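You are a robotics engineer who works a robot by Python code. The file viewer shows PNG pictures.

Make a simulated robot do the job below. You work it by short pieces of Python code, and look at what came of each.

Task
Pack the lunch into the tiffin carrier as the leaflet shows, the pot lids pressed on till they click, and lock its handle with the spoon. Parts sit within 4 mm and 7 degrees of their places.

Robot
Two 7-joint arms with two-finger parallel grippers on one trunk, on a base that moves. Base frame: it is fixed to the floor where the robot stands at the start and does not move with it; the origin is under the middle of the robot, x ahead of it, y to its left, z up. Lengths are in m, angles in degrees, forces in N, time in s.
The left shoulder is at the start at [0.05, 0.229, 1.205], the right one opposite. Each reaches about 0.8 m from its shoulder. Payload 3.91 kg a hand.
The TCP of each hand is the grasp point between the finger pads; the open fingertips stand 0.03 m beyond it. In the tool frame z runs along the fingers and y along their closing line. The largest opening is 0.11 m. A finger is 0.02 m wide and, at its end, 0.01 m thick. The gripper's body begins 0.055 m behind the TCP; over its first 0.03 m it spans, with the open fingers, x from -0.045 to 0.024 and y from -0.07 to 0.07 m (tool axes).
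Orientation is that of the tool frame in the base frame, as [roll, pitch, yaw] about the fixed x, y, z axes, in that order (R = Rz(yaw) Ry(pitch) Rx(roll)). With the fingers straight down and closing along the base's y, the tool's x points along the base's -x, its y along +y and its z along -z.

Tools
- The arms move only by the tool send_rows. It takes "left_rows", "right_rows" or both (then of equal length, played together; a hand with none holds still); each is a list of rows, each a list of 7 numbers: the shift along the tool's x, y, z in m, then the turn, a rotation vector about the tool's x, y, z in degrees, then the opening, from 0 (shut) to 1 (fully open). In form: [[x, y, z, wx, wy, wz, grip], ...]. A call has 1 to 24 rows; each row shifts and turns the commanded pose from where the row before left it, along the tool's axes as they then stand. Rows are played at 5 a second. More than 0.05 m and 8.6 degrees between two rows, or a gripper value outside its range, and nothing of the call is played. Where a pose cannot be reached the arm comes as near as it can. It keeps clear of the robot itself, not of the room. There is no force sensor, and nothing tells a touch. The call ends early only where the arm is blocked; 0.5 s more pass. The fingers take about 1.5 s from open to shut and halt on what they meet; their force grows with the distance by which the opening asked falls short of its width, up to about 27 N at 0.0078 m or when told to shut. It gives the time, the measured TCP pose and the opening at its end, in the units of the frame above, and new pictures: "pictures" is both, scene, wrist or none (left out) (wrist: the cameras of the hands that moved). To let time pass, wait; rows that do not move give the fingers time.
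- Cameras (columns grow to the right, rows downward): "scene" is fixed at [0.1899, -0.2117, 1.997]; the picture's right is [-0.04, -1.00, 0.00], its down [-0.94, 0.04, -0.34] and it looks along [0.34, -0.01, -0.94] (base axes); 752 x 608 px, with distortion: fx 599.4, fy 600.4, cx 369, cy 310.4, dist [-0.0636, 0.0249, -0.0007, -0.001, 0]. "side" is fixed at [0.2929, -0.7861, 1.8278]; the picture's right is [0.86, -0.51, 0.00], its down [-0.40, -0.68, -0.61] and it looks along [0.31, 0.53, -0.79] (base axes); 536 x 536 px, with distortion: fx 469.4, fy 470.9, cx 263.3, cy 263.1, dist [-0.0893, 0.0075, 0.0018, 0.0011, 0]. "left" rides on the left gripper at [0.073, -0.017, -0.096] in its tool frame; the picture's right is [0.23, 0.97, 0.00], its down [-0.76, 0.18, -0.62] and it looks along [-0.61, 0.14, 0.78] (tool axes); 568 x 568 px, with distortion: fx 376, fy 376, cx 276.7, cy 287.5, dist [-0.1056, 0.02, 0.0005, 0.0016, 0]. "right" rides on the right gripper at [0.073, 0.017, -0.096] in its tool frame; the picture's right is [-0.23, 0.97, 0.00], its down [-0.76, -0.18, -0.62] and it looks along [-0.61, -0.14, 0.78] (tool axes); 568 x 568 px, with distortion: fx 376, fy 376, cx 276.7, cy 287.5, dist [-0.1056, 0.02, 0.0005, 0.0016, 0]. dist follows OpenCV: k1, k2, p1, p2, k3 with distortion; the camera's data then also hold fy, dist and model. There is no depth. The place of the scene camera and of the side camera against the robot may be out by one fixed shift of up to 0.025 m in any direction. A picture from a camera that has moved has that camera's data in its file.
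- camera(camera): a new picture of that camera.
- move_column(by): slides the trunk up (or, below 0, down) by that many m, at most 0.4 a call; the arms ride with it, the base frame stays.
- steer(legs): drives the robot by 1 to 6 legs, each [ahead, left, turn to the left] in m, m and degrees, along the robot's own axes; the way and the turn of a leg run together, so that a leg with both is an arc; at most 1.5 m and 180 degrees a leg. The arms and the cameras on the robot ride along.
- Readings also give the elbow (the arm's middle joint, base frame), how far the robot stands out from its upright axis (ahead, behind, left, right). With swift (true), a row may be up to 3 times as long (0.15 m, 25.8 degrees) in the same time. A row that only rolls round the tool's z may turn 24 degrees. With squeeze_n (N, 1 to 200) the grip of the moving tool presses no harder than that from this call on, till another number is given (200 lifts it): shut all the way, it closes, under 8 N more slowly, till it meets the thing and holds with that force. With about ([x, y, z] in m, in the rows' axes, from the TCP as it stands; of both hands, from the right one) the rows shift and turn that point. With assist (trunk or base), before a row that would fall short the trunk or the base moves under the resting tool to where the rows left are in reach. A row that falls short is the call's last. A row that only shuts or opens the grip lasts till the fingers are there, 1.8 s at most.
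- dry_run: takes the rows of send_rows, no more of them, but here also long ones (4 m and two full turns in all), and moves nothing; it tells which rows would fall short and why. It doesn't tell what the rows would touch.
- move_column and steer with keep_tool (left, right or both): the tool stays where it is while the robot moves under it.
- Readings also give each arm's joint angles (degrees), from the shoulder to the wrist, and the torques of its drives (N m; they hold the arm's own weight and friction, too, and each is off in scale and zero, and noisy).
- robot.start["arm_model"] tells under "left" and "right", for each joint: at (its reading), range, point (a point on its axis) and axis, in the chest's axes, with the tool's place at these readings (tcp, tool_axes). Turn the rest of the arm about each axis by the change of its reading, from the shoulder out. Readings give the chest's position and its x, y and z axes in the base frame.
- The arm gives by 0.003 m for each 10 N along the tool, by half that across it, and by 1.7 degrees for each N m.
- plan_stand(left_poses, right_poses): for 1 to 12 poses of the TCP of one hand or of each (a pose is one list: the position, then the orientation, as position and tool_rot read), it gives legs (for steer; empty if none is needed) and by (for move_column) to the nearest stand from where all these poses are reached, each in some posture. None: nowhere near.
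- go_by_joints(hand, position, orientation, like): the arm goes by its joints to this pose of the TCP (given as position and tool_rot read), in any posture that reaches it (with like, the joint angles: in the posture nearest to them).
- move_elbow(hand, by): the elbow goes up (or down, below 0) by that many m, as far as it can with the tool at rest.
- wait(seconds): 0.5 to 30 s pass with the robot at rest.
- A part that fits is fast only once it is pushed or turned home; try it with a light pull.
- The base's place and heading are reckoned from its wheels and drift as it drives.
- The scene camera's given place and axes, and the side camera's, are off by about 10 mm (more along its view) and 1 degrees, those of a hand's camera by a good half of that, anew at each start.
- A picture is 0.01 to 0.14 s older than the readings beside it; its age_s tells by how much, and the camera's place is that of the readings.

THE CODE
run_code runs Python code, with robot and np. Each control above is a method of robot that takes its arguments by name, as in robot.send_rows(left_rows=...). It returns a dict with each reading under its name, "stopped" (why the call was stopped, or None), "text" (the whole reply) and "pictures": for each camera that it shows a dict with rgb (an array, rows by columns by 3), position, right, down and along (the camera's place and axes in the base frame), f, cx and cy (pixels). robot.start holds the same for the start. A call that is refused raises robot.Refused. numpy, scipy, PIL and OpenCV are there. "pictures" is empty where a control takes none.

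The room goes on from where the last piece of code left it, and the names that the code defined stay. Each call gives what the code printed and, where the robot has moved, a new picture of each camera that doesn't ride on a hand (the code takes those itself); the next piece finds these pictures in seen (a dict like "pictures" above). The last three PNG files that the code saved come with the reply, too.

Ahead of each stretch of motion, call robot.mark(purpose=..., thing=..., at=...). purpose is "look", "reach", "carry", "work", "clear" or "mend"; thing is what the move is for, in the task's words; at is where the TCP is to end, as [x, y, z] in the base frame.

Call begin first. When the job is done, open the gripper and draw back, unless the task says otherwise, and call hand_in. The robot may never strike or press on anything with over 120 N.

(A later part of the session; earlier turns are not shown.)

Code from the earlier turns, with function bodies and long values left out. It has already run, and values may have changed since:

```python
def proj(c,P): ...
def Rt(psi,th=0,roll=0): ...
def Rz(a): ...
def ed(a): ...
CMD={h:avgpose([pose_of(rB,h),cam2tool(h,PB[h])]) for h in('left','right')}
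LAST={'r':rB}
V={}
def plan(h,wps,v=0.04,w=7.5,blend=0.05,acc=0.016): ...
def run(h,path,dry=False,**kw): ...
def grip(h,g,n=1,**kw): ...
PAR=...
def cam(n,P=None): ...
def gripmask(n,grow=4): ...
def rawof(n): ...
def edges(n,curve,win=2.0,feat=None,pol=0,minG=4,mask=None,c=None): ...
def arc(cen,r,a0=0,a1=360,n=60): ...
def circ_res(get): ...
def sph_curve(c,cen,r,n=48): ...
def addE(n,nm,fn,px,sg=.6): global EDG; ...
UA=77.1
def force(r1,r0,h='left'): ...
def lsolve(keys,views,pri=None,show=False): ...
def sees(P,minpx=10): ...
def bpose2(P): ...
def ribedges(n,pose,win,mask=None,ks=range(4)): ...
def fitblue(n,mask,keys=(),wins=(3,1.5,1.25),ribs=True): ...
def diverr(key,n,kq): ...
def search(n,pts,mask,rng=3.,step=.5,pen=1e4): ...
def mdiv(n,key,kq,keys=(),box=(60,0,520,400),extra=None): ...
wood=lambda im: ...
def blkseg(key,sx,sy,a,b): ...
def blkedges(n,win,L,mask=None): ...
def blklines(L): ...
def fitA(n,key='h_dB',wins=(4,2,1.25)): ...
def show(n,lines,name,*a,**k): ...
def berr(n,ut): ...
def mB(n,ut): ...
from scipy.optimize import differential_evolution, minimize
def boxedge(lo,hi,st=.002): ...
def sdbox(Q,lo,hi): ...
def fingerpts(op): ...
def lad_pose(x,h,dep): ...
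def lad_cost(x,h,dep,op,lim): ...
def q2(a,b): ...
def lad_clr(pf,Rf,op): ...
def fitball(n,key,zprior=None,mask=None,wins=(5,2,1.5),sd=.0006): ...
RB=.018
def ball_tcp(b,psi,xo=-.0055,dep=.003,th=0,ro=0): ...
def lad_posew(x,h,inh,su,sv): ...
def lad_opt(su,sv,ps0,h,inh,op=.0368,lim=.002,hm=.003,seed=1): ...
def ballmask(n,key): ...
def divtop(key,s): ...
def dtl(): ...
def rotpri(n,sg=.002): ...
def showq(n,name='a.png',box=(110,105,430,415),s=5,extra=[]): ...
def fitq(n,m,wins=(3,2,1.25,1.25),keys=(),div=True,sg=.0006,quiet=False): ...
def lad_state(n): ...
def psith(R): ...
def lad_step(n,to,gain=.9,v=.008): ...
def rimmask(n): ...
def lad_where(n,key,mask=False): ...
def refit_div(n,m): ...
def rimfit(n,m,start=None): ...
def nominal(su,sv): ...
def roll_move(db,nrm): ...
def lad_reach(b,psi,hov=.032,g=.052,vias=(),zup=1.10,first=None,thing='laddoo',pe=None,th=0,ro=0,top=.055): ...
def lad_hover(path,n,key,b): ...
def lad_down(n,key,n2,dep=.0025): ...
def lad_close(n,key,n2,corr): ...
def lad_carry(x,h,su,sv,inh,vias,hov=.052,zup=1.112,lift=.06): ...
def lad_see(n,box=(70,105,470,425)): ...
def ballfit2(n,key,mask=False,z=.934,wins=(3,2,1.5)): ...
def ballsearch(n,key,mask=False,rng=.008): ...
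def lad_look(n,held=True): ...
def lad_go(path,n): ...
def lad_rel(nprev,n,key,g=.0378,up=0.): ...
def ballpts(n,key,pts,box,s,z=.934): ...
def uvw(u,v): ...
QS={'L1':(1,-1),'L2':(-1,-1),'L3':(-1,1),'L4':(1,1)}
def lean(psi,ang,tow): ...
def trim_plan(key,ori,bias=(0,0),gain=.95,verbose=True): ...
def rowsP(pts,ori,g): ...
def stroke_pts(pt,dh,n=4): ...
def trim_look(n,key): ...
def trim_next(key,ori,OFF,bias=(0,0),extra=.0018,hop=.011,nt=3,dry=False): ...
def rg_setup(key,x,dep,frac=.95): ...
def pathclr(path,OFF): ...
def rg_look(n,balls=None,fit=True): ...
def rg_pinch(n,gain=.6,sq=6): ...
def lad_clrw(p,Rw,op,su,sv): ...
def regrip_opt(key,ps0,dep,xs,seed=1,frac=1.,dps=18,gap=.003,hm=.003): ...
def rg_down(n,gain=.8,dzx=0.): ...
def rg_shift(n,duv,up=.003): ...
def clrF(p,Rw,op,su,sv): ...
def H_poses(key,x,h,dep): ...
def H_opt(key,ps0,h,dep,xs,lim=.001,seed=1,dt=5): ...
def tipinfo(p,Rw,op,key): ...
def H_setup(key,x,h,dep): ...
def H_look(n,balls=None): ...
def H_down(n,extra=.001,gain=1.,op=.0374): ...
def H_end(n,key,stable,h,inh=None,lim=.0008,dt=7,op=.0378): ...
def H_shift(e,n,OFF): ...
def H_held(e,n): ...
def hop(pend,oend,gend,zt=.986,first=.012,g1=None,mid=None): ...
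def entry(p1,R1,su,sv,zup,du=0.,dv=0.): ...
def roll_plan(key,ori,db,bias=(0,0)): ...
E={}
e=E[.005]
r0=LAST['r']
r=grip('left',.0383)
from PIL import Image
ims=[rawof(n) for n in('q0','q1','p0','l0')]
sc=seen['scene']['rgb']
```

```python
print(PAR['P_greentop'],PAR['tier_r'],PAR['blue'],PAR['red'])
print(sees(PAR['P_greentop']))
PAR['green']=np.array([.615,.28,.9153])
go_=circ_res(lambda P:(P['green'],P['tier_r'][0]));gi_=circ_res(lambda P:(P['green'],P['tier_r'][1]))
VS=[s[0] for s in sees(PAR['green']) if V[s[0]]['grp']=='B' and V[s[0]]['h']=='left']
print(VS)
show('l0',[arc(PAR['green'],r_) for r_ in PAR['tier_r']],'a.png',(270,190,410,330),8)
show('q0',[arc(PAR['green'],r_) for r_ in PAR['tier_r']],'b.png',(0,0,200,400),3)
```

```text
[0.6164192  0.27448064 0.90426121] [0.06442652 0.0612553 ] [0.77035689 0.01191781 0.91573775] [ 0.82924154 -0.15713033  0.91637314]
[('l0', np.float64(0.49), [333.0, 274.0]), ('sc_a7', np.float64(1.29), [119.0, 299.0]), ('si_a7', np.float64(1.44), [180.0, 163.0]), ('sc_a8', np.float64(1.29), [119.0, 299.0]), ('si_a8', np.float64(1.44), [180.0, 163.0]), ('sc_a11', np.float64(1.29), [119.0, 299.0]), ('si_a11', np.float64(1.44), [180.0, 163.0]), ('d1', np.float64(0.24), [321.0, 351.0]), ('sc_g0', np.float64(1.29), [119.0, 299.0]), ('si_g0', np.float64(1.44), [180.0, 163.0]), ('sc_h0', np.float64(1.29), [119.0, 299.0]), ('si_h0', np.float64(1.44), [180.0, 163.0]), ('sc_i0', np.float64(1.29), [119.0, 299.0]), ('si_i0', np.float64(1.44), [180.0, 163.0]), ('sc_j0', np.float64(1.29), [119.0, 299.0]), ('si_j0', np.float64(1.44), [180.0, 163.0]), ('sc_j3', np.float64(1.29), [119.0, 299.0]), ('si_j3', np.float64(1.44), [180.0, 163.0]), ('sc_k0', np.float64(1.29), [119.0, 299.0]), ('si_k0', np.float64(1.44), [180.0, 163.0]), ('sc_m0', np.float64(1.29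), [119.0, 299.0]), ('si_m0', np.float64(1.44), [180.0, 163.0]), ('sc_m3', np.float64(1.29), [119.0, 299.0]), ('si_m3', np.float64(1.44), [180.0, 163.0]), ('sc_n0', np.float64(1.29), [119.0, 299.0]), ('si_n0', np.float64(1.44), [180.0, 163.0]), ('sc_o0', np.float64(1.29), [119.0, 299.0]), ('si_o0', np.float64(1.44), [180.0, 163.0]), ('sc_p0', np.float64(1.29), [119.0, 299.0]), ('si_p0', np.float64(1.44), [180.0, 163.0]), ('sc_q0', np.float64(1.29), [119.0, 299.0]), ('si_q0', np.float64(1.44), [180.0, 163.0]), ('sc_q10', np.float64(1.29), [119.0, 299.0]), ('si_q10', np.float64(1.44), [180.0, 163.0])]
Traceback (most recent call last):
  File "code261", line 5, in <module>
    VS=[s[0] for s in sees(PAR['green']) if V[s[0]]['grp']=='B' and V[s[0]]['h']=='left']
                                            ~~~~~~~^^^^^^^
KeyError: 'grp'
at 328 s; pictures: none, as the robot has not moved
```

```python
show('l0',[arc(PAR['green'],r_) for r_ in PAR['tier_r']],'a.png',(270,200,410,340),8)
show('q0',[arc(PAR['green'],r_) for r_ in PAR['tier_r']],'b.png',(0,0,200,400),3)
show('d1',[arc(PAR['green'],r_) for r_ in PAR['tier_r']],'c.png',(170,180,470,420),4)
for n in V:
    if V[n].get('h')=='left':
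        c=cam(n);q=arc(PAR['green'],.064);d=(q-c['position'])@c['R'];ok=d[:,2]>.6*np.linalg.norm(d,axis=1);u=proj(c,q);ok&=np.all((u>0)&(u<567),1)
        if ok.any():
            ok[ok]&=~gripmask(n)[u[ok,1].astype(int),u[ok,0].astype(int)]
            if ok.sum()>5: print(n,V[n]['grp'],ok.sum(),end=' | ')
```

```text
l0 0 60 | d1 B 22 | e2 B 6 | f1 B 23 | j0 B 12 | p0 B 12 | q0 B 9 | q1 B 7 | q2 B 7 |
at 328 s; pictures: a.png, b.png, c.png
```

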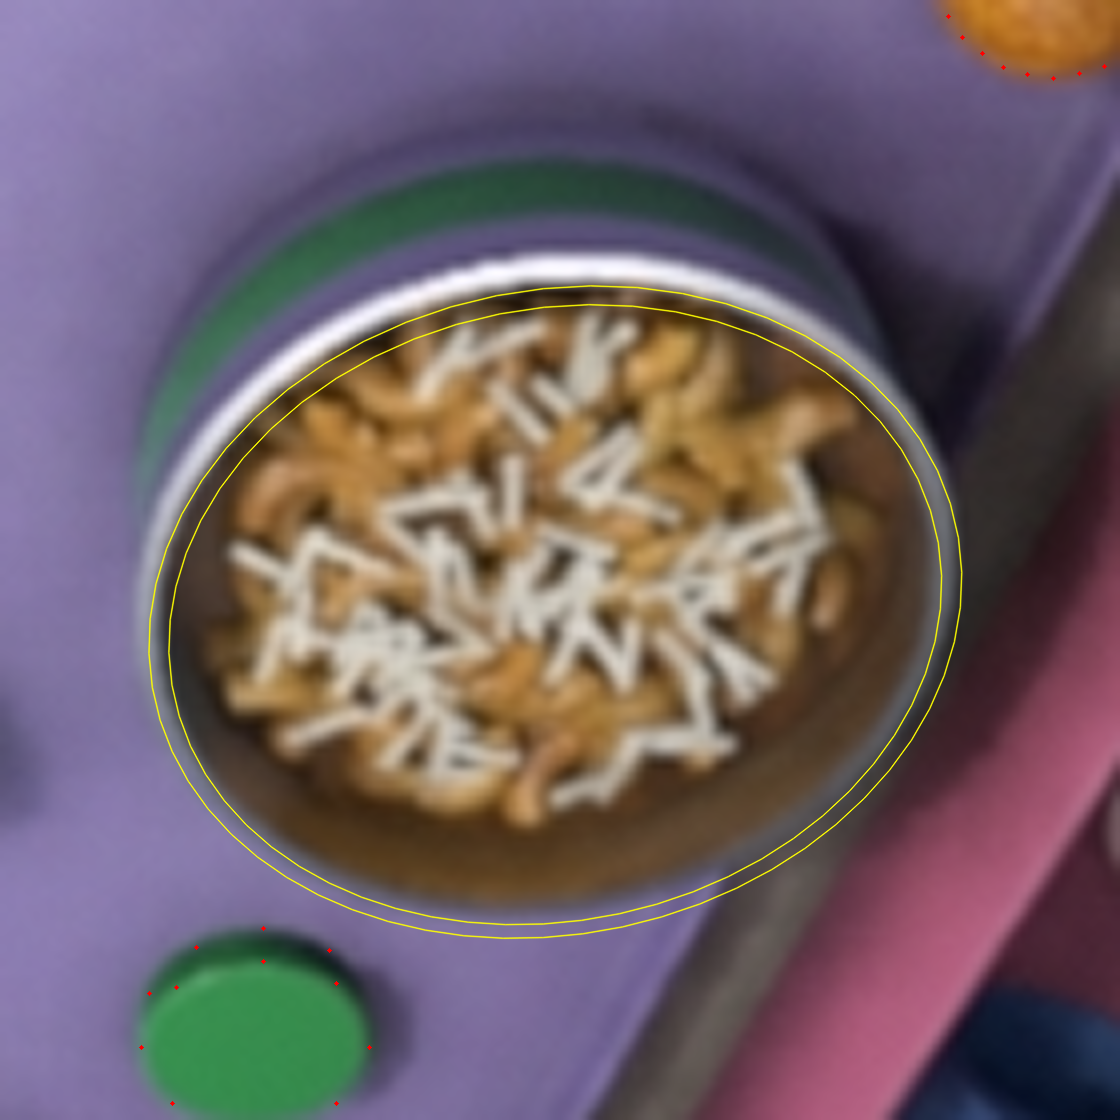

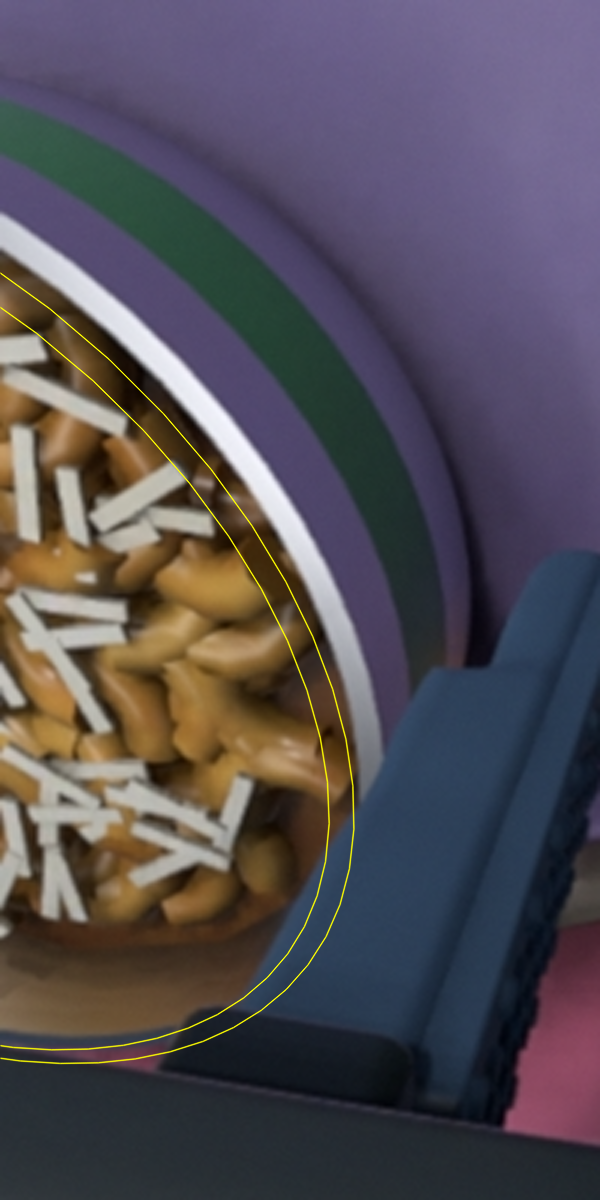

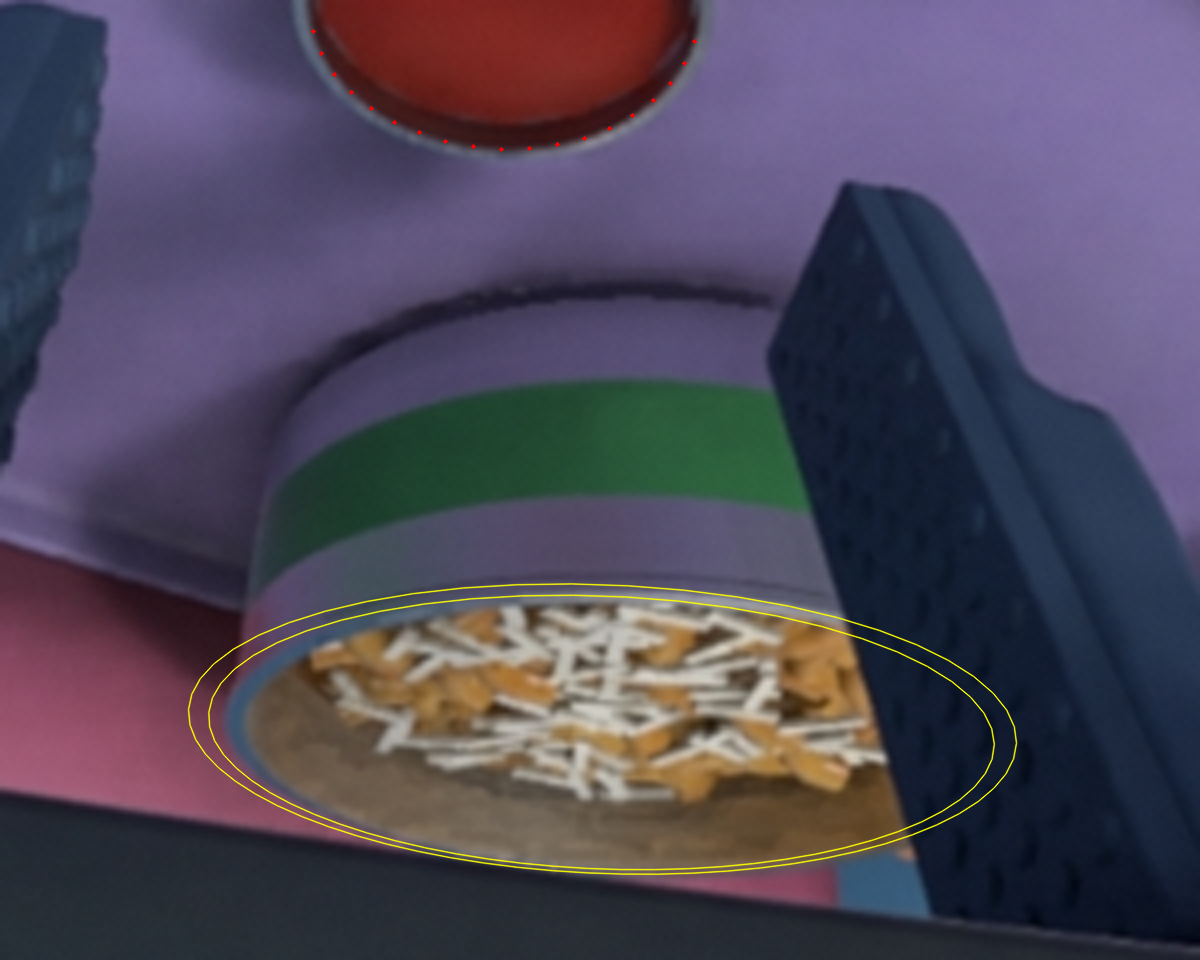

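```python
PAR['green']=np.array([.6085,.2765,.9157])
VS=['l0','d1','f1','p0','q0','q1','j0']
for n in VS: PAR.setdefault('v_'+n,np.zeros(6))
for w in(3,1.5,1.2):
    for n in VS:
        for nm,fn_,i in(('go',go_,0),('gi',gi_,1)): addE(n,nm,fn_,edges(n,arc(PAR['green'],PAR['tier_r'][i],n=140),w if n!='l0' else min(w,1.2)))
    lsolve(['green'],VS,show=True)
rg=lambda:[arc(PAR['green'],r_) for r_ in PAR['tier_r']]
show('q0',rg()+[arc(PAR['green']-[0,0,d],.0613) for d in(.015,.025,.035)],'b.png',(0,180,200,400),5)
show('f1',rg(),'a.png',(0,100,568,450),2)
show('l0',rg()+[arc(PAR['green']-[0,0,d],.0613) for d in(.015,.025,.035)],'c.png',(270,200,410,340),8)
```

```text
green [608.9  277.26 915.78] +- [0.05 0.1  0.05]
green [609.01 277.56 915.73] +- [0.05 0.1  0.05]
green [609.08 277.73 915.65] +- [0.05 0.1  0.05]
at 328 s; pictures: b.png, a.png, c.png
```

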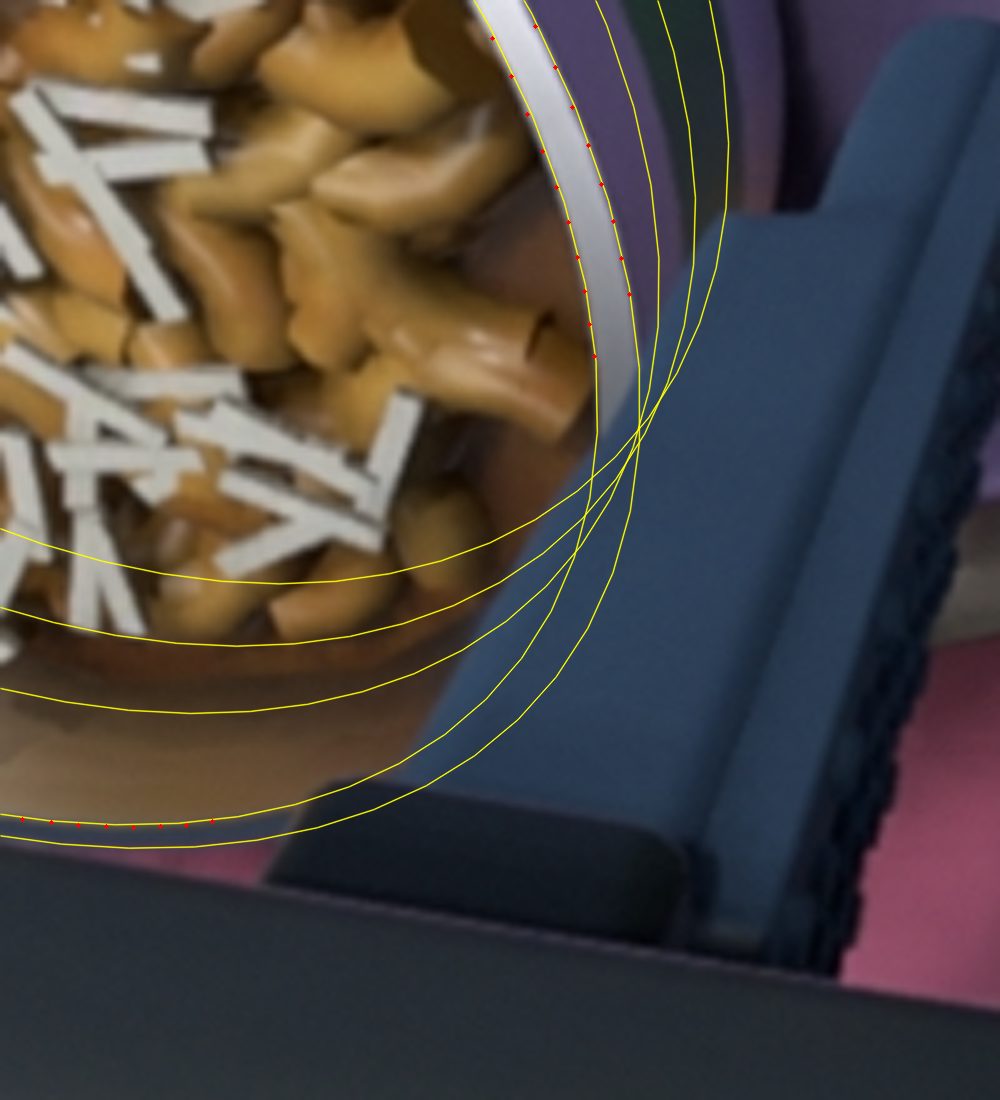

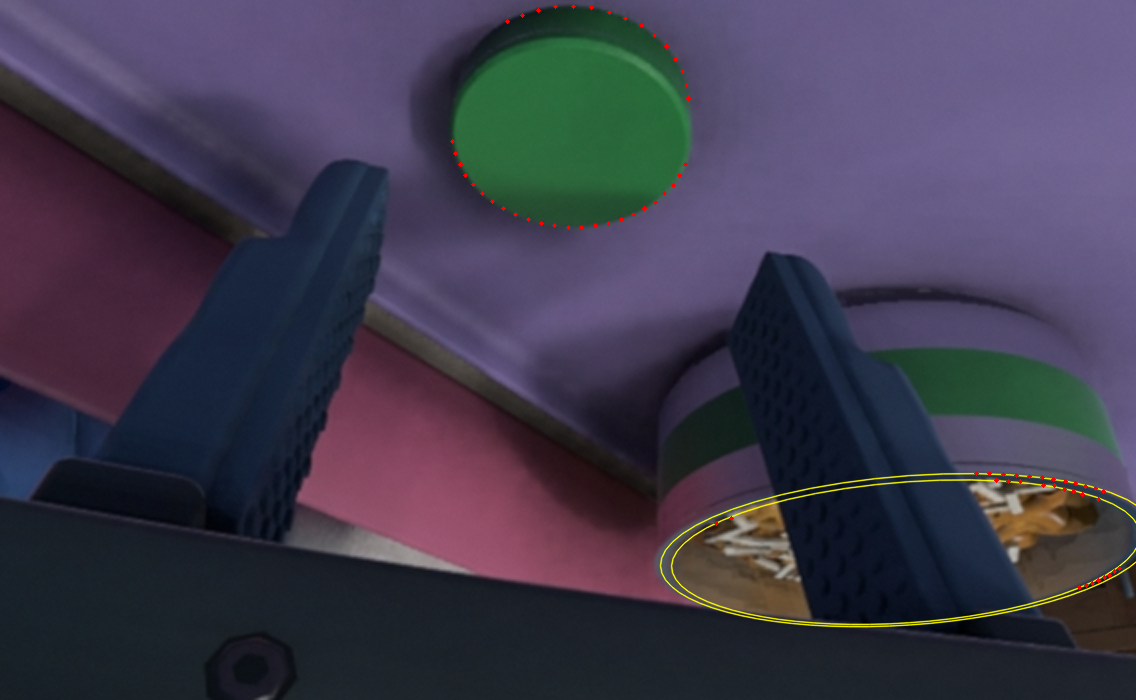

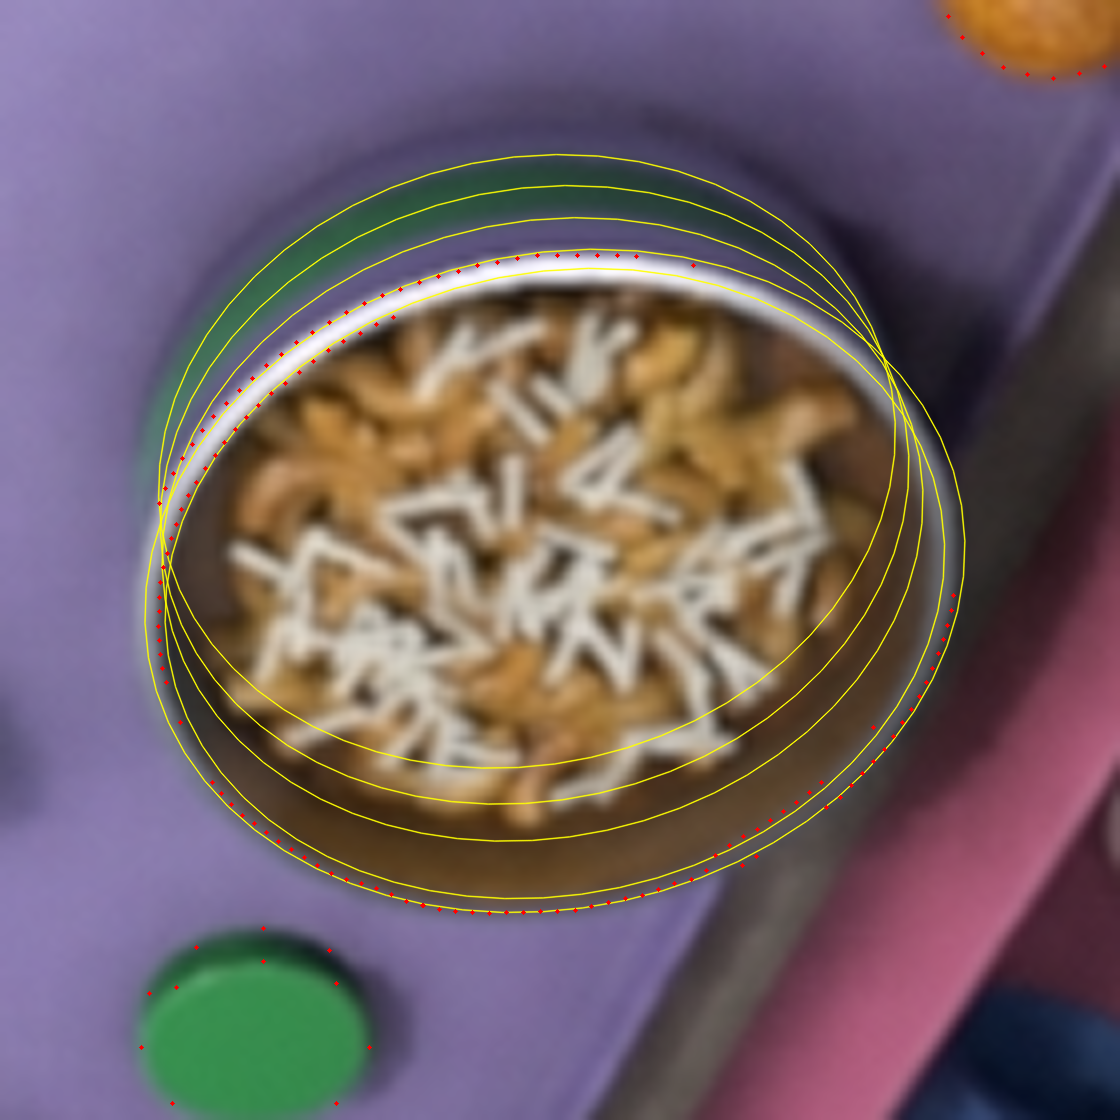

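```python
def rimtcp(c,psi,depth=.023): return np.r_[c[:2]+.0628*ed(psi-90)[:2],c[2]+.03-depth]
p0=CMD['left'][0].copy()
path=plan('left',[dict(d=[0,0,.010],v=.006,b=.003),dict(d=[0,0,.025],v=.018,b=.01),dict(p=np.r_[p0[:2]+[.0,.012],1.062],th=0,ro=0,psi=302,g=.06,v=.035)],v=.047,w=8.3,acc=.02)
pathclr(path,np.array([-.0008,.0025,-.001]));print(path.round(4))
robot.mark(purpose='clear',thing='laddoo',at=[float(v) for v in path[-1,:3]])
r0=LAST['r'];r=run('left',path,squeeze_n=200);print(force(r,r0))
H_look('s15',['L1','L2','L3','L4'])
```

```text
wall/body [0.5 0.9] dividers -0.2 balls [13.9  1.8 14.8 53. ] rows 6
[[  0.5911  -0.5084   0.9732 295.9983  -6.5411 -10.7574   0.0383]
 [  0.5911  -0.5084   0.9828 295.9983  -6.5411 -10.7574   0.0383]
 [  0.5911  -0.5081   1.0007 296.1345  -6.3927 -10.5133   0.0388]
 [  0.5911  -0.5038   1.0251 298.2648  -4.0709  -6.6949   0.0465]
 [  0.5911  -0.4991   1.0486 300.6458  -1.476   -2.4273   0.0551]
 [  0.5911  -0.4964   1.062  302.       0.       0.       0.06  ]]
t=330.1 read-cmd [-0.38 -1.13  0.5   0.05 -0.08  0.3 ] open 0.0599 q [101.4, 6.1, -101.9, 57.0, -74.8, 87.4, 30.0] chestz 1.203 ["left joints allow a turn about the tool's z of: [200.0, -150.0]"]
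[-2.1  0.4  0.4]
s15 cam-cmd [-0.77 -1.45 -0.03 -0.09 -0.05  0.3 ]
view s15 [ 1.38 -1.    0.66] [-0. -0.  0.] {'b2o': (107, 0.12), 'b2i': (113, 0.13)}
dA2 1.0 dB2 1.2 
L1 uv [ 22.5 -27.4] tool [-23.7 -23.6 128.8] 64
L2 uv [-26.4 -26.1] tool [  9.1  12.7 128.8] 76
L3 uv [-24.7  25. ] tool [-29.2  46.7 128.8] 69
L4 uv [25.6 25. ] tool [-63.8  10.2 128.8] 65
above 99.8 lat uv [-14.8   -0.49] off [-1.    1.87 -0.82]
tipA v-6.6 z1032.8 | tipB u-24.9 z1032.8 | clrF [81.6 81.6 94.8 71.8 22.3] | ball [  9.1  12.7 128.8]
at 330 s; pictures: scene, side, a.png
```

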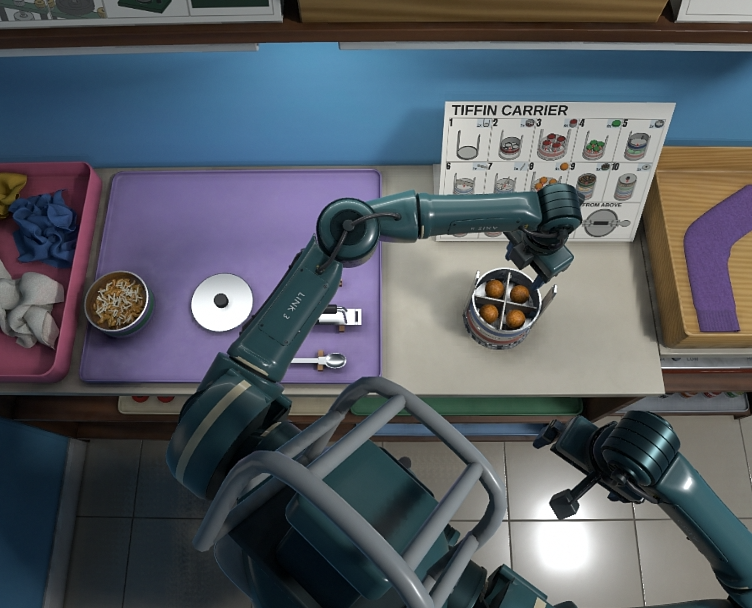

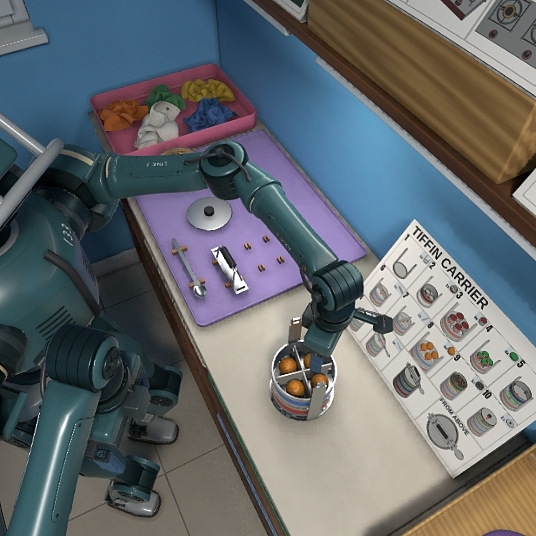

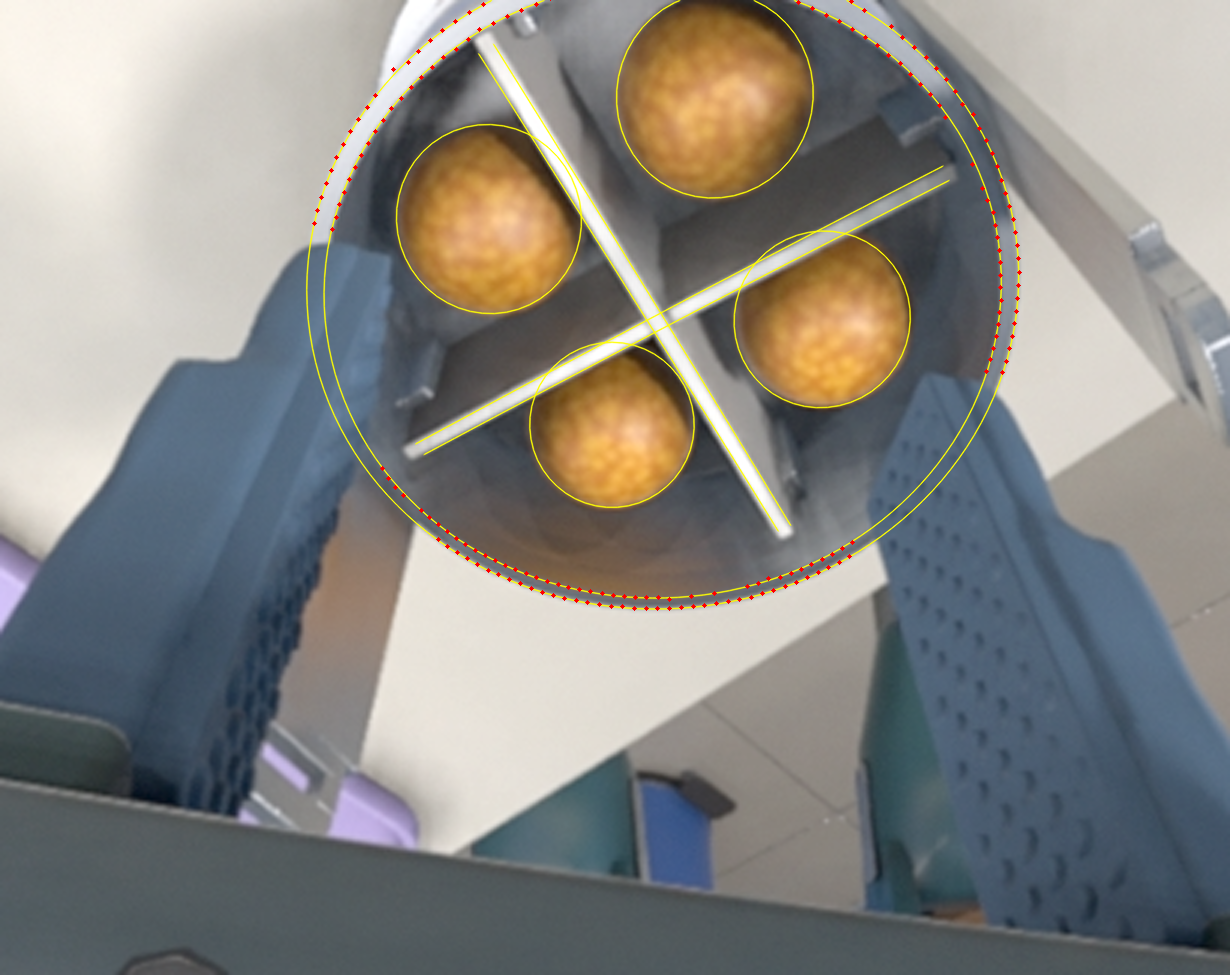

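```python
Rb=Rz(np.degrees(PAR['byaw2'][0]));buv=lambda p:((p-PAR['blue2']*[1,1,0])@Rb*1000).round(1)
L1s=PAR['L1'].copy()
for n in ['o6','p3','p4','p5','p6','q3','q4','q5','q6','q7','q8','q9','q10','q11','q12','q13','q14','q15','q16','q17','q20','s1','s2','s7','s8','s9','s15']:
    PAR['L1']=L1s.copy()
    try:
        print(n,round(psith(V[n]['cmd'][1])[0]),end=' ');ballsearch(n,'L1',rng=.003)
    except Exception as ex: print('unseen')
PAR['L1']=L1s.copy()
```

```text
o6 301 L1 uv [ 22.9 -26.8] tool [-38.6 -35.7  15.4] 13
p3 214 L1 uv [ 22.6 -26.1] tool [-84.9  -1.6  67.4] 50
p4 214 L1 uv [ 23.  -26.3] tool [-79.   -4.5  38.4] 27
p5 214 L1 uv [ 19.7 -26.1] tool [-74.1  -8.3  14.4] 9
p6 214 L1 uv [ 20.2 -27.8] tool [-74.4  -9.6  13. ] 9
q3 118 L1 uv [ 24.8 -28.8] tool [-48.   36.8  77.8] 17
q4 118 L1 uv [ 24.4 -29.5] tool [-46.2  39.6  49.3] 30
q5 118 L1 uv [ 23.9 -29.8] tool [-43.8  41.1  23.9] 21
q6 118 L1 uv [ 23.7 -25.8] tool [-41.4  36.9  23.4] 8
q7 118 L1 uv [ 22.5 -26.4] tool [-35.1  37.   44.9] 32
q8 118 L1 uv [ 24.3 -25.3] tool [-6.  -2.3 47.6] 18
q9 117 L1 uv [ 23.6 -29. ] tool [-47.8  38.8  40.5] 25
q10 117 L1 uv [ 21.3 -25. ] tool [-46.4  31.7  40.2] 4
q11 117 L1 uv [ 23.8 -29.1] tool [-48.2  37.7  44.6] 35
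q12 117 L1 uv [ 23.7 -29.2] tool [-46.5  36.2  37.5] 23
q13 117 L1 uv [ 23.6 -29.7] tool [-47.6  37.8  34. ] 21
q14 117 L1 uv [ 24.8 -27.6] tool [-42.1  40.7  39.3] 9
q15 117 L1 uv [ 23.5 -29.5] tool [-46.9  39.6  42.4] 30
q16 119 L1 uv [ 23.9 -29.2] tool [-47.9  35.7  35.9] 22
q17 119 L1 uv [ 23.8 -29.9] tool [-45.9  37.8  28. ] 18
q20 115 L1 uv [ 23.2 -29.8] tool [-43.4  39.7  41.1] 20
s1 212 L1 uv [ 24.4 -29.1] tool [-81.3  -2.2  42.4] 20
s2 212 L1 uv [ 19.4 -31.2] tool [-78.2 -10.4  23.1] 13
s7 302 L1 uv [ 22.5 -27.3] tool [-24.6 -36.9  42.9] 82
s8 302 L1 uv [ 22.4 -27.1] tool [-41.6 -37.7  36. ] 65
s9 299 L1 uv [ 22.6 -27. ] tool [-44.9 -37.5  43.5] 26
s15 302 L1 uv [ 22.5 -27.4] tool [-23.6 -23.6 128.8] 64
at 330 s; pictures: none, as the robot has not moved
```

```python
def crop_ball(n,key,s=6,half=60):
    c=cam(n);u=proj(c,PAR[key][None])[0].round().astype(int);box=(max(0,u[0]-half),max(0,u[1]-half),max(0,u[0]-half)+2*half,max(0,u[1]-half)+2*half)
    show(n,[sph_curve(c,PAR[key],RB)],'t.png',box,s,dots=False);return np.array(Image.open('t.png').convert('RGB'))
ims=[crop_ball(n,'L1',s=4) for n in('s1','q11','q9','s7','s15','p3')]
Image.fromarray(np.vstack([np.hstack(ims[:3]),np.hstack(ims[3:])])).save('a.png')
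```

```text
at 330 s; pictures: t.png, a.png
```

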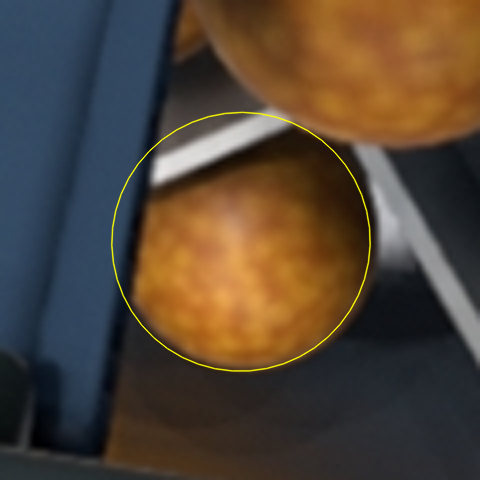

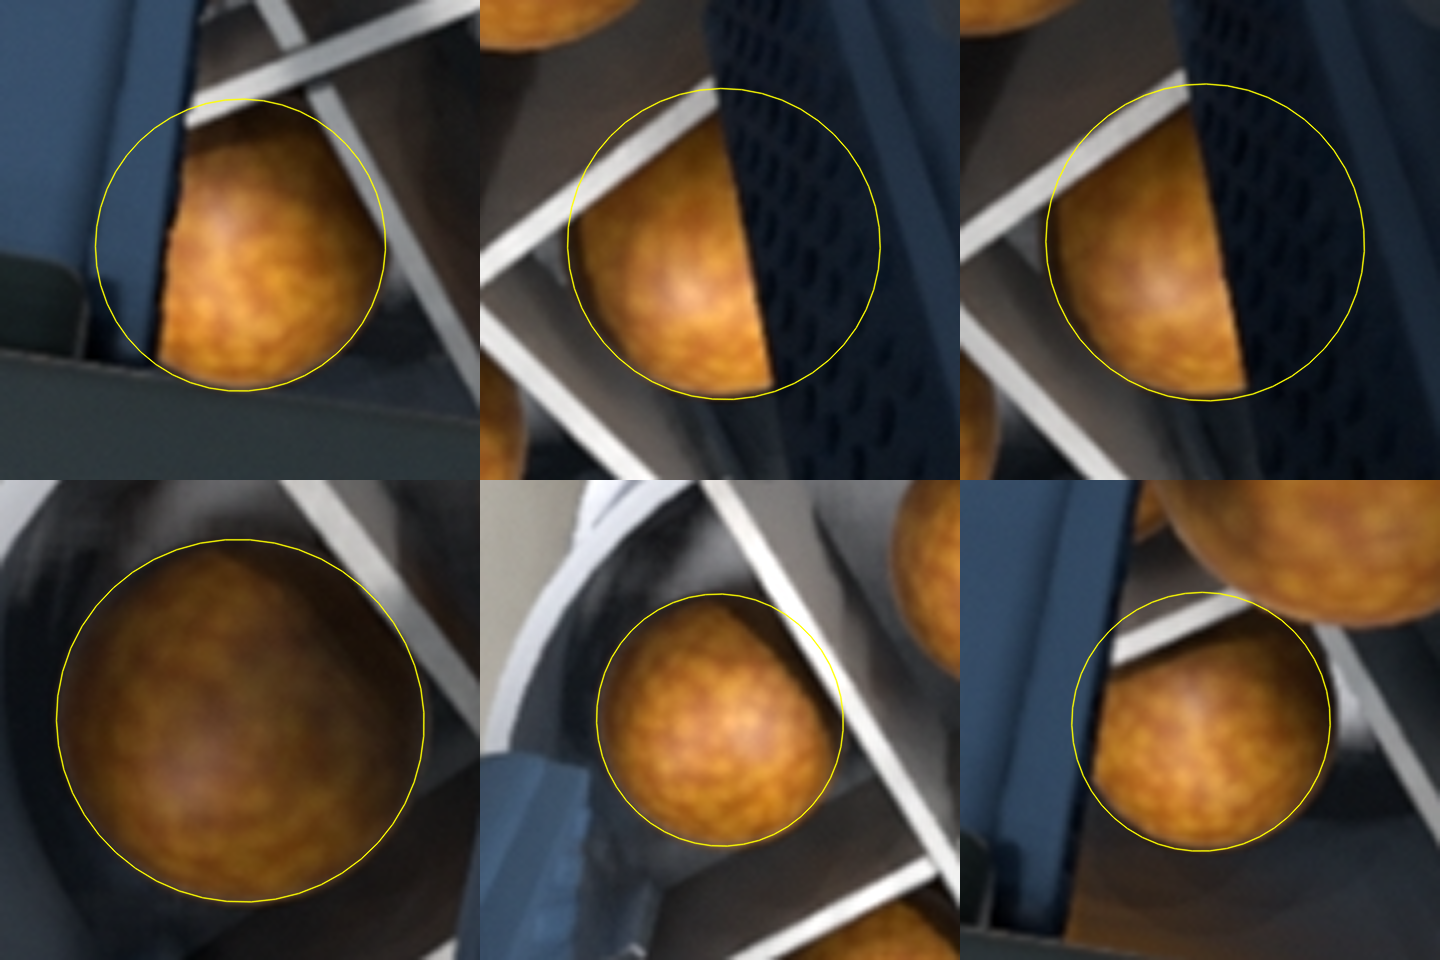

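```python
PAR['L1']=uvw(.0225,-.0273)
xa=H_opt('L1',392,.005,.0005,(-.011,.011),seed=2,dt=7)
print(clrF(*H_poses('L1',xa,.005,.0005)[:2],.036,1,-1)*1000)
```

```text
L1 0.005 0.0005 [404.1  -7.8   4.6  -3.9  -5.6   0.6   4.1  -0.    0.2] start [-0.9 -0.9  3.1 -0.9  2.4] end [-0.4 -0.5  5.1  0.4  2.6]
[-0.37268066 -0.55335214  3.69067376 -0.79663721  2.36443399]
at 330 s; pictures: none, as the robot has not moved
```

```python
def opt_start(key,ps0,dep,op,seed=1,dps=30,bm=.002):
    su,sv=QS[key]
    def pose(x):
        R1=Rt(*x[:3]);return PAR[key]-R1@np.array([x[3],0,.03-dep]),R1
    def cost(x):
        a=clrF(*pose(x),op,su,sv);return -1000*a[:4].min()+3000*max(0,bm-a[4])
    r=differential_evolution(cost,[(ps0-dps,ps0+dps),(-25,25),(-25,25),(-.009,.009)],popsize=12,maxiter=60,seed=seed,polish=False,tol=0)
    print(dep,op,(r.x*[1,1,1,1e3]).round(1),tipinfo(*pose(r.x),op,key));return r.x
S1={}
for dep,op in((0,.0368),(-.002,.0366),(-.003,.0364)):
    S1[dep]=opt_start('L1',397,dep,op)
opt_start('L1',217,-.002,.0366)
```

```text
0 0.0368 [404.3  -7.2   4.9  -3.9] tipA v-0.2 z935.7 | tipB u2.8 z930.8 | clrF [-0.7 -0.7  3.3 -0.7  2. ] | ball [-3.9 -0.  30. ]
-0.002 0.0366 [397.3 -18.5  -3.1  -8.2] tipA v3.9 z933.9 | tipB u2.8 z936.8 | clrF [-0.6 -0.6  3.4 -0.7  2. ] | ball [-8.2  0.  32. ]
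-0.003 0.0364 [396.4 -19.4  -4.2  -9. ] tipA v4.6 z934.6 | tipB u2.8 z938.4 | clrF [-0.4 -0.4  4.2 -0.4  2. ] | ball [-9. -0. 33.]
-0.002 0.0366 [224.2   5.6  -6.2   3.8] tipA v0.0 z938.4 | tipB u2.5 z932.3 | clrF [-0.5 -0.5  3.2 -0.5  2. ] | ball [ 3.8  0.  32. ]
at 330 s; pictures: none, as the robot has not moved
```

```python
def H_opt2(key,ps0,h,dep,xs,op,ope,lim=.001,seed=1,dt=8,dps=15):
    su,sv=QS[key]
    def cl(x):
        p1,R1,p2,R2,_=H_poses(key,x,h,dep);return clrF(p1,R1,op,su,sv),clrF(p2,R2,ope,su,sv)
    def cost(x):
        a,b=cl(x);return -1000*(min(a[:4].min(),b[:4].min())+.3*a[:4].min()+.1*b[:4].min())+3000*max(0,.0028-min(a[4],b[4]))+3000*max(0,np.hypot(x[7],x[8])-lim)
    r=differential_evolution(cost,[(ps0-dps,ps0+dps),(-22,10),(-12,12),xs,(-8,8),(-dt,dt),(-dt,dt),(-lim,lim),(-lim,lim)],popsize=9,maxiter=80,seed=seed,polish=False,tol=0)
    a,b=cl(r.x);print(key,h,dep,(r.x*[1,1,1,1e3,1,1,1,1e3,1e3]).round(1),'start',(a*1e3).round(1),'end',(b*1e3).round(1));return r.x
xa=H_opt2('L1',400,.004,-.002,(-.008,-.002),.0366,.038,seed=1)
xb=H_opt2('L1',400,.004,-.002,(-.008,-.002),.0366,.038,seed=4)
```

```text
L1 0.004 -0.002 [404.5  -7.3   5.1  -3.9  -5.7   0.3   4.    0.2   0.8] start [-0.6 -0.6  3.2 -0.7  2.8] end [-0.2 -0.6  4.1 -0.5  2.9]
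L1 0.004 -0.002 [403.7  -8.9   4.   -4.3  -3.6   0.8   5.   -0.2   0.1] start [-0.7 -0.7  3.2 -0.7  2.9] end [-0.6 -0.4  4.1 -0.6  4.9]
at 330 s; pictures: none, as the robot has not moved
```

```python
x=xa;p1,R1=H_setup('L1',x,.004,-.002)
pa=p1-R1[:,2]*.0085
OFF=np.array([-.0006,.0024,-.002])
pe=pa+[0,0,.02]+Rz(UA)@[.0005,0,0]
path=plan('left',[dict(p=pe+OFF+[0,0,.035],psi=x[0],th=x[1],ro=x[2],g=.028,b=.02),dict(p=pe+OFF,v=.02)],v=.047,w=8.3,acc=.02)
pathclr(path,OFF);print(path.round(4));run('left',path,dry=True)
for s in np.linspace(0,1,7): print(round(s,2),tipinfo(pe+(pa-pe)*s,R1,.028,'L1'))
```

```text
wall/body [ 3.8 12.5] dividers 10.4 balls [14.5 27.1 50.  24.9] rows 15
[[  0.5915  -0.4952   1.0606 306.0568  -0.2875   0.2028   0.0587]
 [  0.5921  -0.4931   1.0582 313.1754  -0.792    0.5586   0.0565]
 [  0.5929  -0.4907   1.0556 321.1655  -1.3583   0.9579   0.054 ]
 [  0.5936  -0.4884   1.0529 329.1555  -1.9246   1.3573   0.0515]
 [  0.5944  -0.486    1.0502 337.1456  -2.4909   1.7567   0.049 ]
 [  0.5951  -0.4837   1.0475 345.1356  -3.0572   2.156    0.0465]
 [  0.5959  -0.4813   1.0448 353.1257  -3.6234   2.5554   0.044 ]
 [  0.5966  -0.479    1.0421 361.1157  -4.1897   2.9548   0.0416]
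 [  0.5974  -0.4766   1.0394 369.1058  -4.756    3.3541   0.0391]
 [  0.5981  -0.4743   1.0367 377.0958  -5.3223   3.7535   0.0366]
 [  0.5989  -0.4719   1.0341 385.0859  -5.8886   4.1529   0.0341]
 [  0.5996  -0.4695   1.0314 393.0759  -6.4549   4.5522   0.0316]
 [  0.6003  -0.4673   1.0288 400.8303  -7.0044   4.9398   0.0292]
 [  0.6007  -0.4662   1.0094 404.5276  -7.2665   5.1246   0.028 ]
 [  0.6007  -0.4662   0.9925 404.5368  -7.2671   5.1251   0.028 ]]
every row is in reach
0.0 tipA v3.7 z965.7 | tipB u4.1 z961.5 | clrF [14.9 10.9 24.9  3.8 12.5] | ball [-6.9  2.  60.2]
0.17 tipA v3.7 z962.4 | tipB u4.0 z958.1 | clrF [11.6  7.7 21.8  2.3  9.3] | ball [-6.4  1.7 56.9]
0.33 tipA v3.7 z959.1 | tipB u3.9 z954.8 | clrF [ 8.5  4.9 18.7  2.3  6.4] | ball [-5.9  1.4 53.6]
0.5 tipA v3.7 z955.7 | tipB u3.8 z951.5 | clrF [ 5.5  3.3 15.6  2.4  4.2] | ball [-5.4  1.  50.3]
0.67 tipA v3.7 z952.4 | tipB u3.7 z948.1 | clrF [ 3.4  2.7 12.7  2.4  3.9] | ball [-4.9  0.7 47.1]
0.83 tipA v3.7 z949.1 | tipB u3.7 z944.8 | clrF [ 3.2  2.1 10.1  2.4  4.5] | ball [-4.4  0.3 43.8]
1.0 tipA v3.7 z945.7 | tipB u3.6 z941.5 | clrF [3.2 1.5 7.9 2.4 5.1] | ball [-3.9 -0.  40.5]
at 330 s; pictures: scene, side
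```

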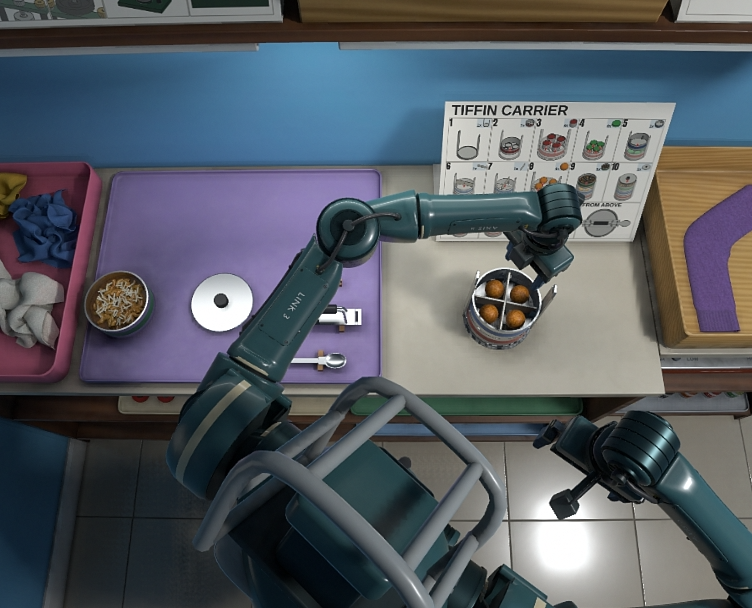

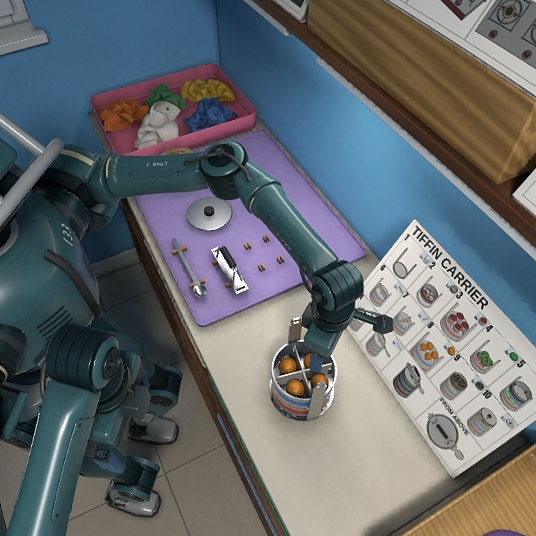

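```python
robot.mark(purpose='mend',thing='laddoo',at=[float(v) for v in p1])
r0=LAST['r'];r=run('left',path);print(force(r,r0))
H_look('s16',['L1'])
```

```text
t=333.5 read-cmd [-1.19 -0.53  0.99  0.15 -0.18  0.06] open 0.0282 q [100.2, 4.5, -115.0, 57.6, -70.2, 84.5, 131.7] chestz 1.2006 ["left joints allow a turn about the tool's z of: [300.0, -40.0]"]
[-1.3 -1.  -1.4]
s16 cam-cmd [-0.5  -2.13  0.8   0.17 -0.26  0.13]
view s16 [ 0.16 -0.75  0.31] [ 0. -0.  0.] {'b2o': (66, 0.1), 'b2i': (82, 0.1)}
dA2 1.2 dB2 1.4 
L1 uv [ 22.6 -27.2] tool [-6.7  3.  58.9] 66
above 27.2 lat uv [3.91 1.08] off [ 0.4   1.63 -0.9 ]
tipA v2.5 z964.6 | tipB u4.6 z960.4 | clrF [13.6 10.  24.2  3.6 11.4] | ball [-6.7  3.  58.9]
at 333 s; pictures: scene, side, a.png
```

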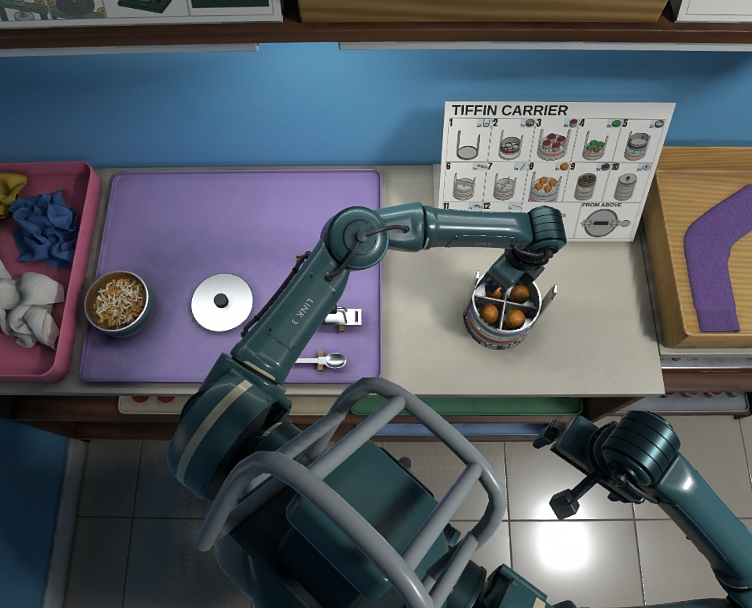

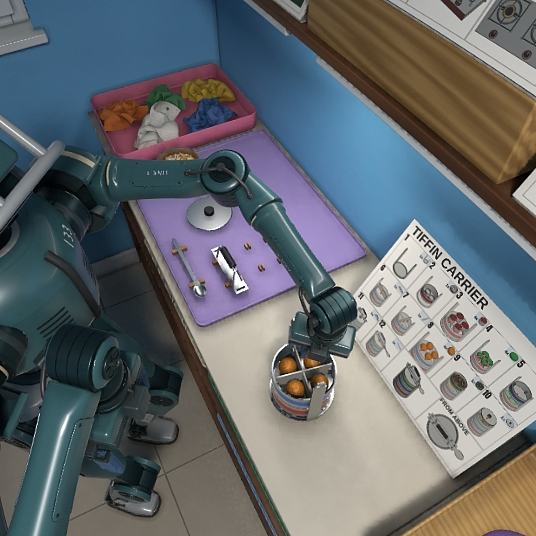

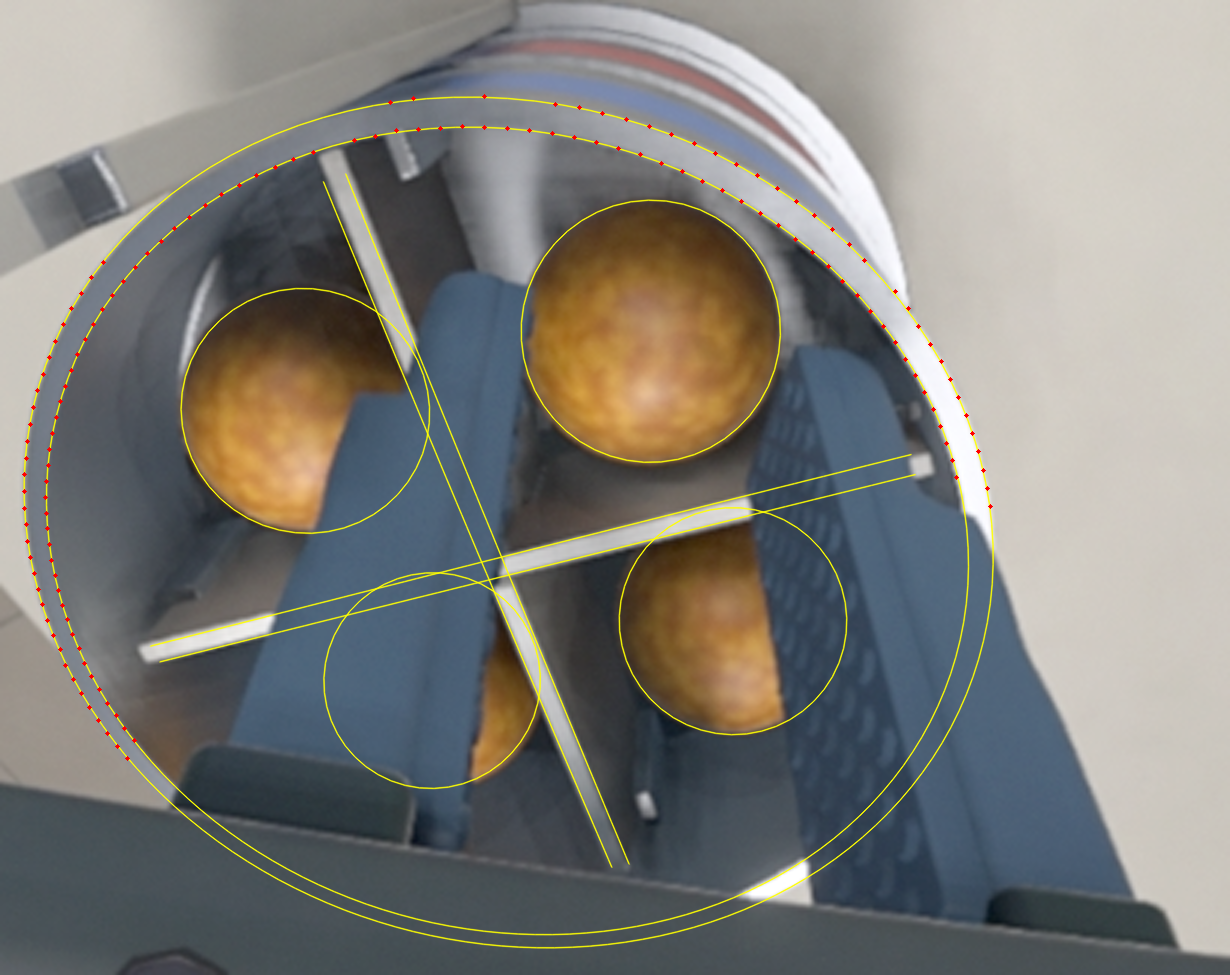

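```python
p1,R1=H_setup('L1',x,.004,-.002);pa=p1-R1[:,2]*.0085
OFF=np.array([.0002,.0021,-.0016])
p0=CMD['left'][0].copy();o1=np.array(x[:3]);d=pa+OFF+Rz(UA)@[.0004,0,0]-p0;print((d@Rz(UA)*1000).round(1))
rows=[np.r_[p0+d*[sx,sx,sz],o1,g] for sx,sz,g in((.4,.18,.028),(.7,.5,.028),(.9,.8,.028),(1,1,.0315))]
r0=LAST['r'];r=run('left',np.array(rows));print(force(r,r0))
H_look('s17',['L1'])
```

```text
[ -0.1  -0.7 -19.5]
t=334.7 read-cmd [ 0.15 -1.78  2.01  0.15 -0.18 -0.04] open 0.0315 q [98.2, 4.0, -115.6, 56.6, -71.0, 82.9, 131.4] chestz 1.2006 ["left joints allow a turn about the tool's z of: [300.0, -40.0]"]
[ 0.6 -0.9  0.2]
s17 cam-cmd [-0.99 -1.53  1.13  0.16 -0.24  0.01]
view s17 [ 0.25 -1.03  0.15] [ 0. -0.  0.] {'b2o': (58, 0.16), 'b2i': (64, 0.11)}
dA2 1.0 dB2 1.2 
L1 uv [ 22.5 -27.3] tool [-4.5  0.2 40. ] 58
above 8.0 lat uv [ 0.56 -0.15] off [ 0.03  2.14 -1.2 ]
tipA v2.3 z945.5 | tipB u3.3 z941.0 | clrF [1.7 1.1 6.3 1.1 4.7] | ball [-4.5  0.2 40. ]
at 335 s; pictures: scene, side, a.png
```

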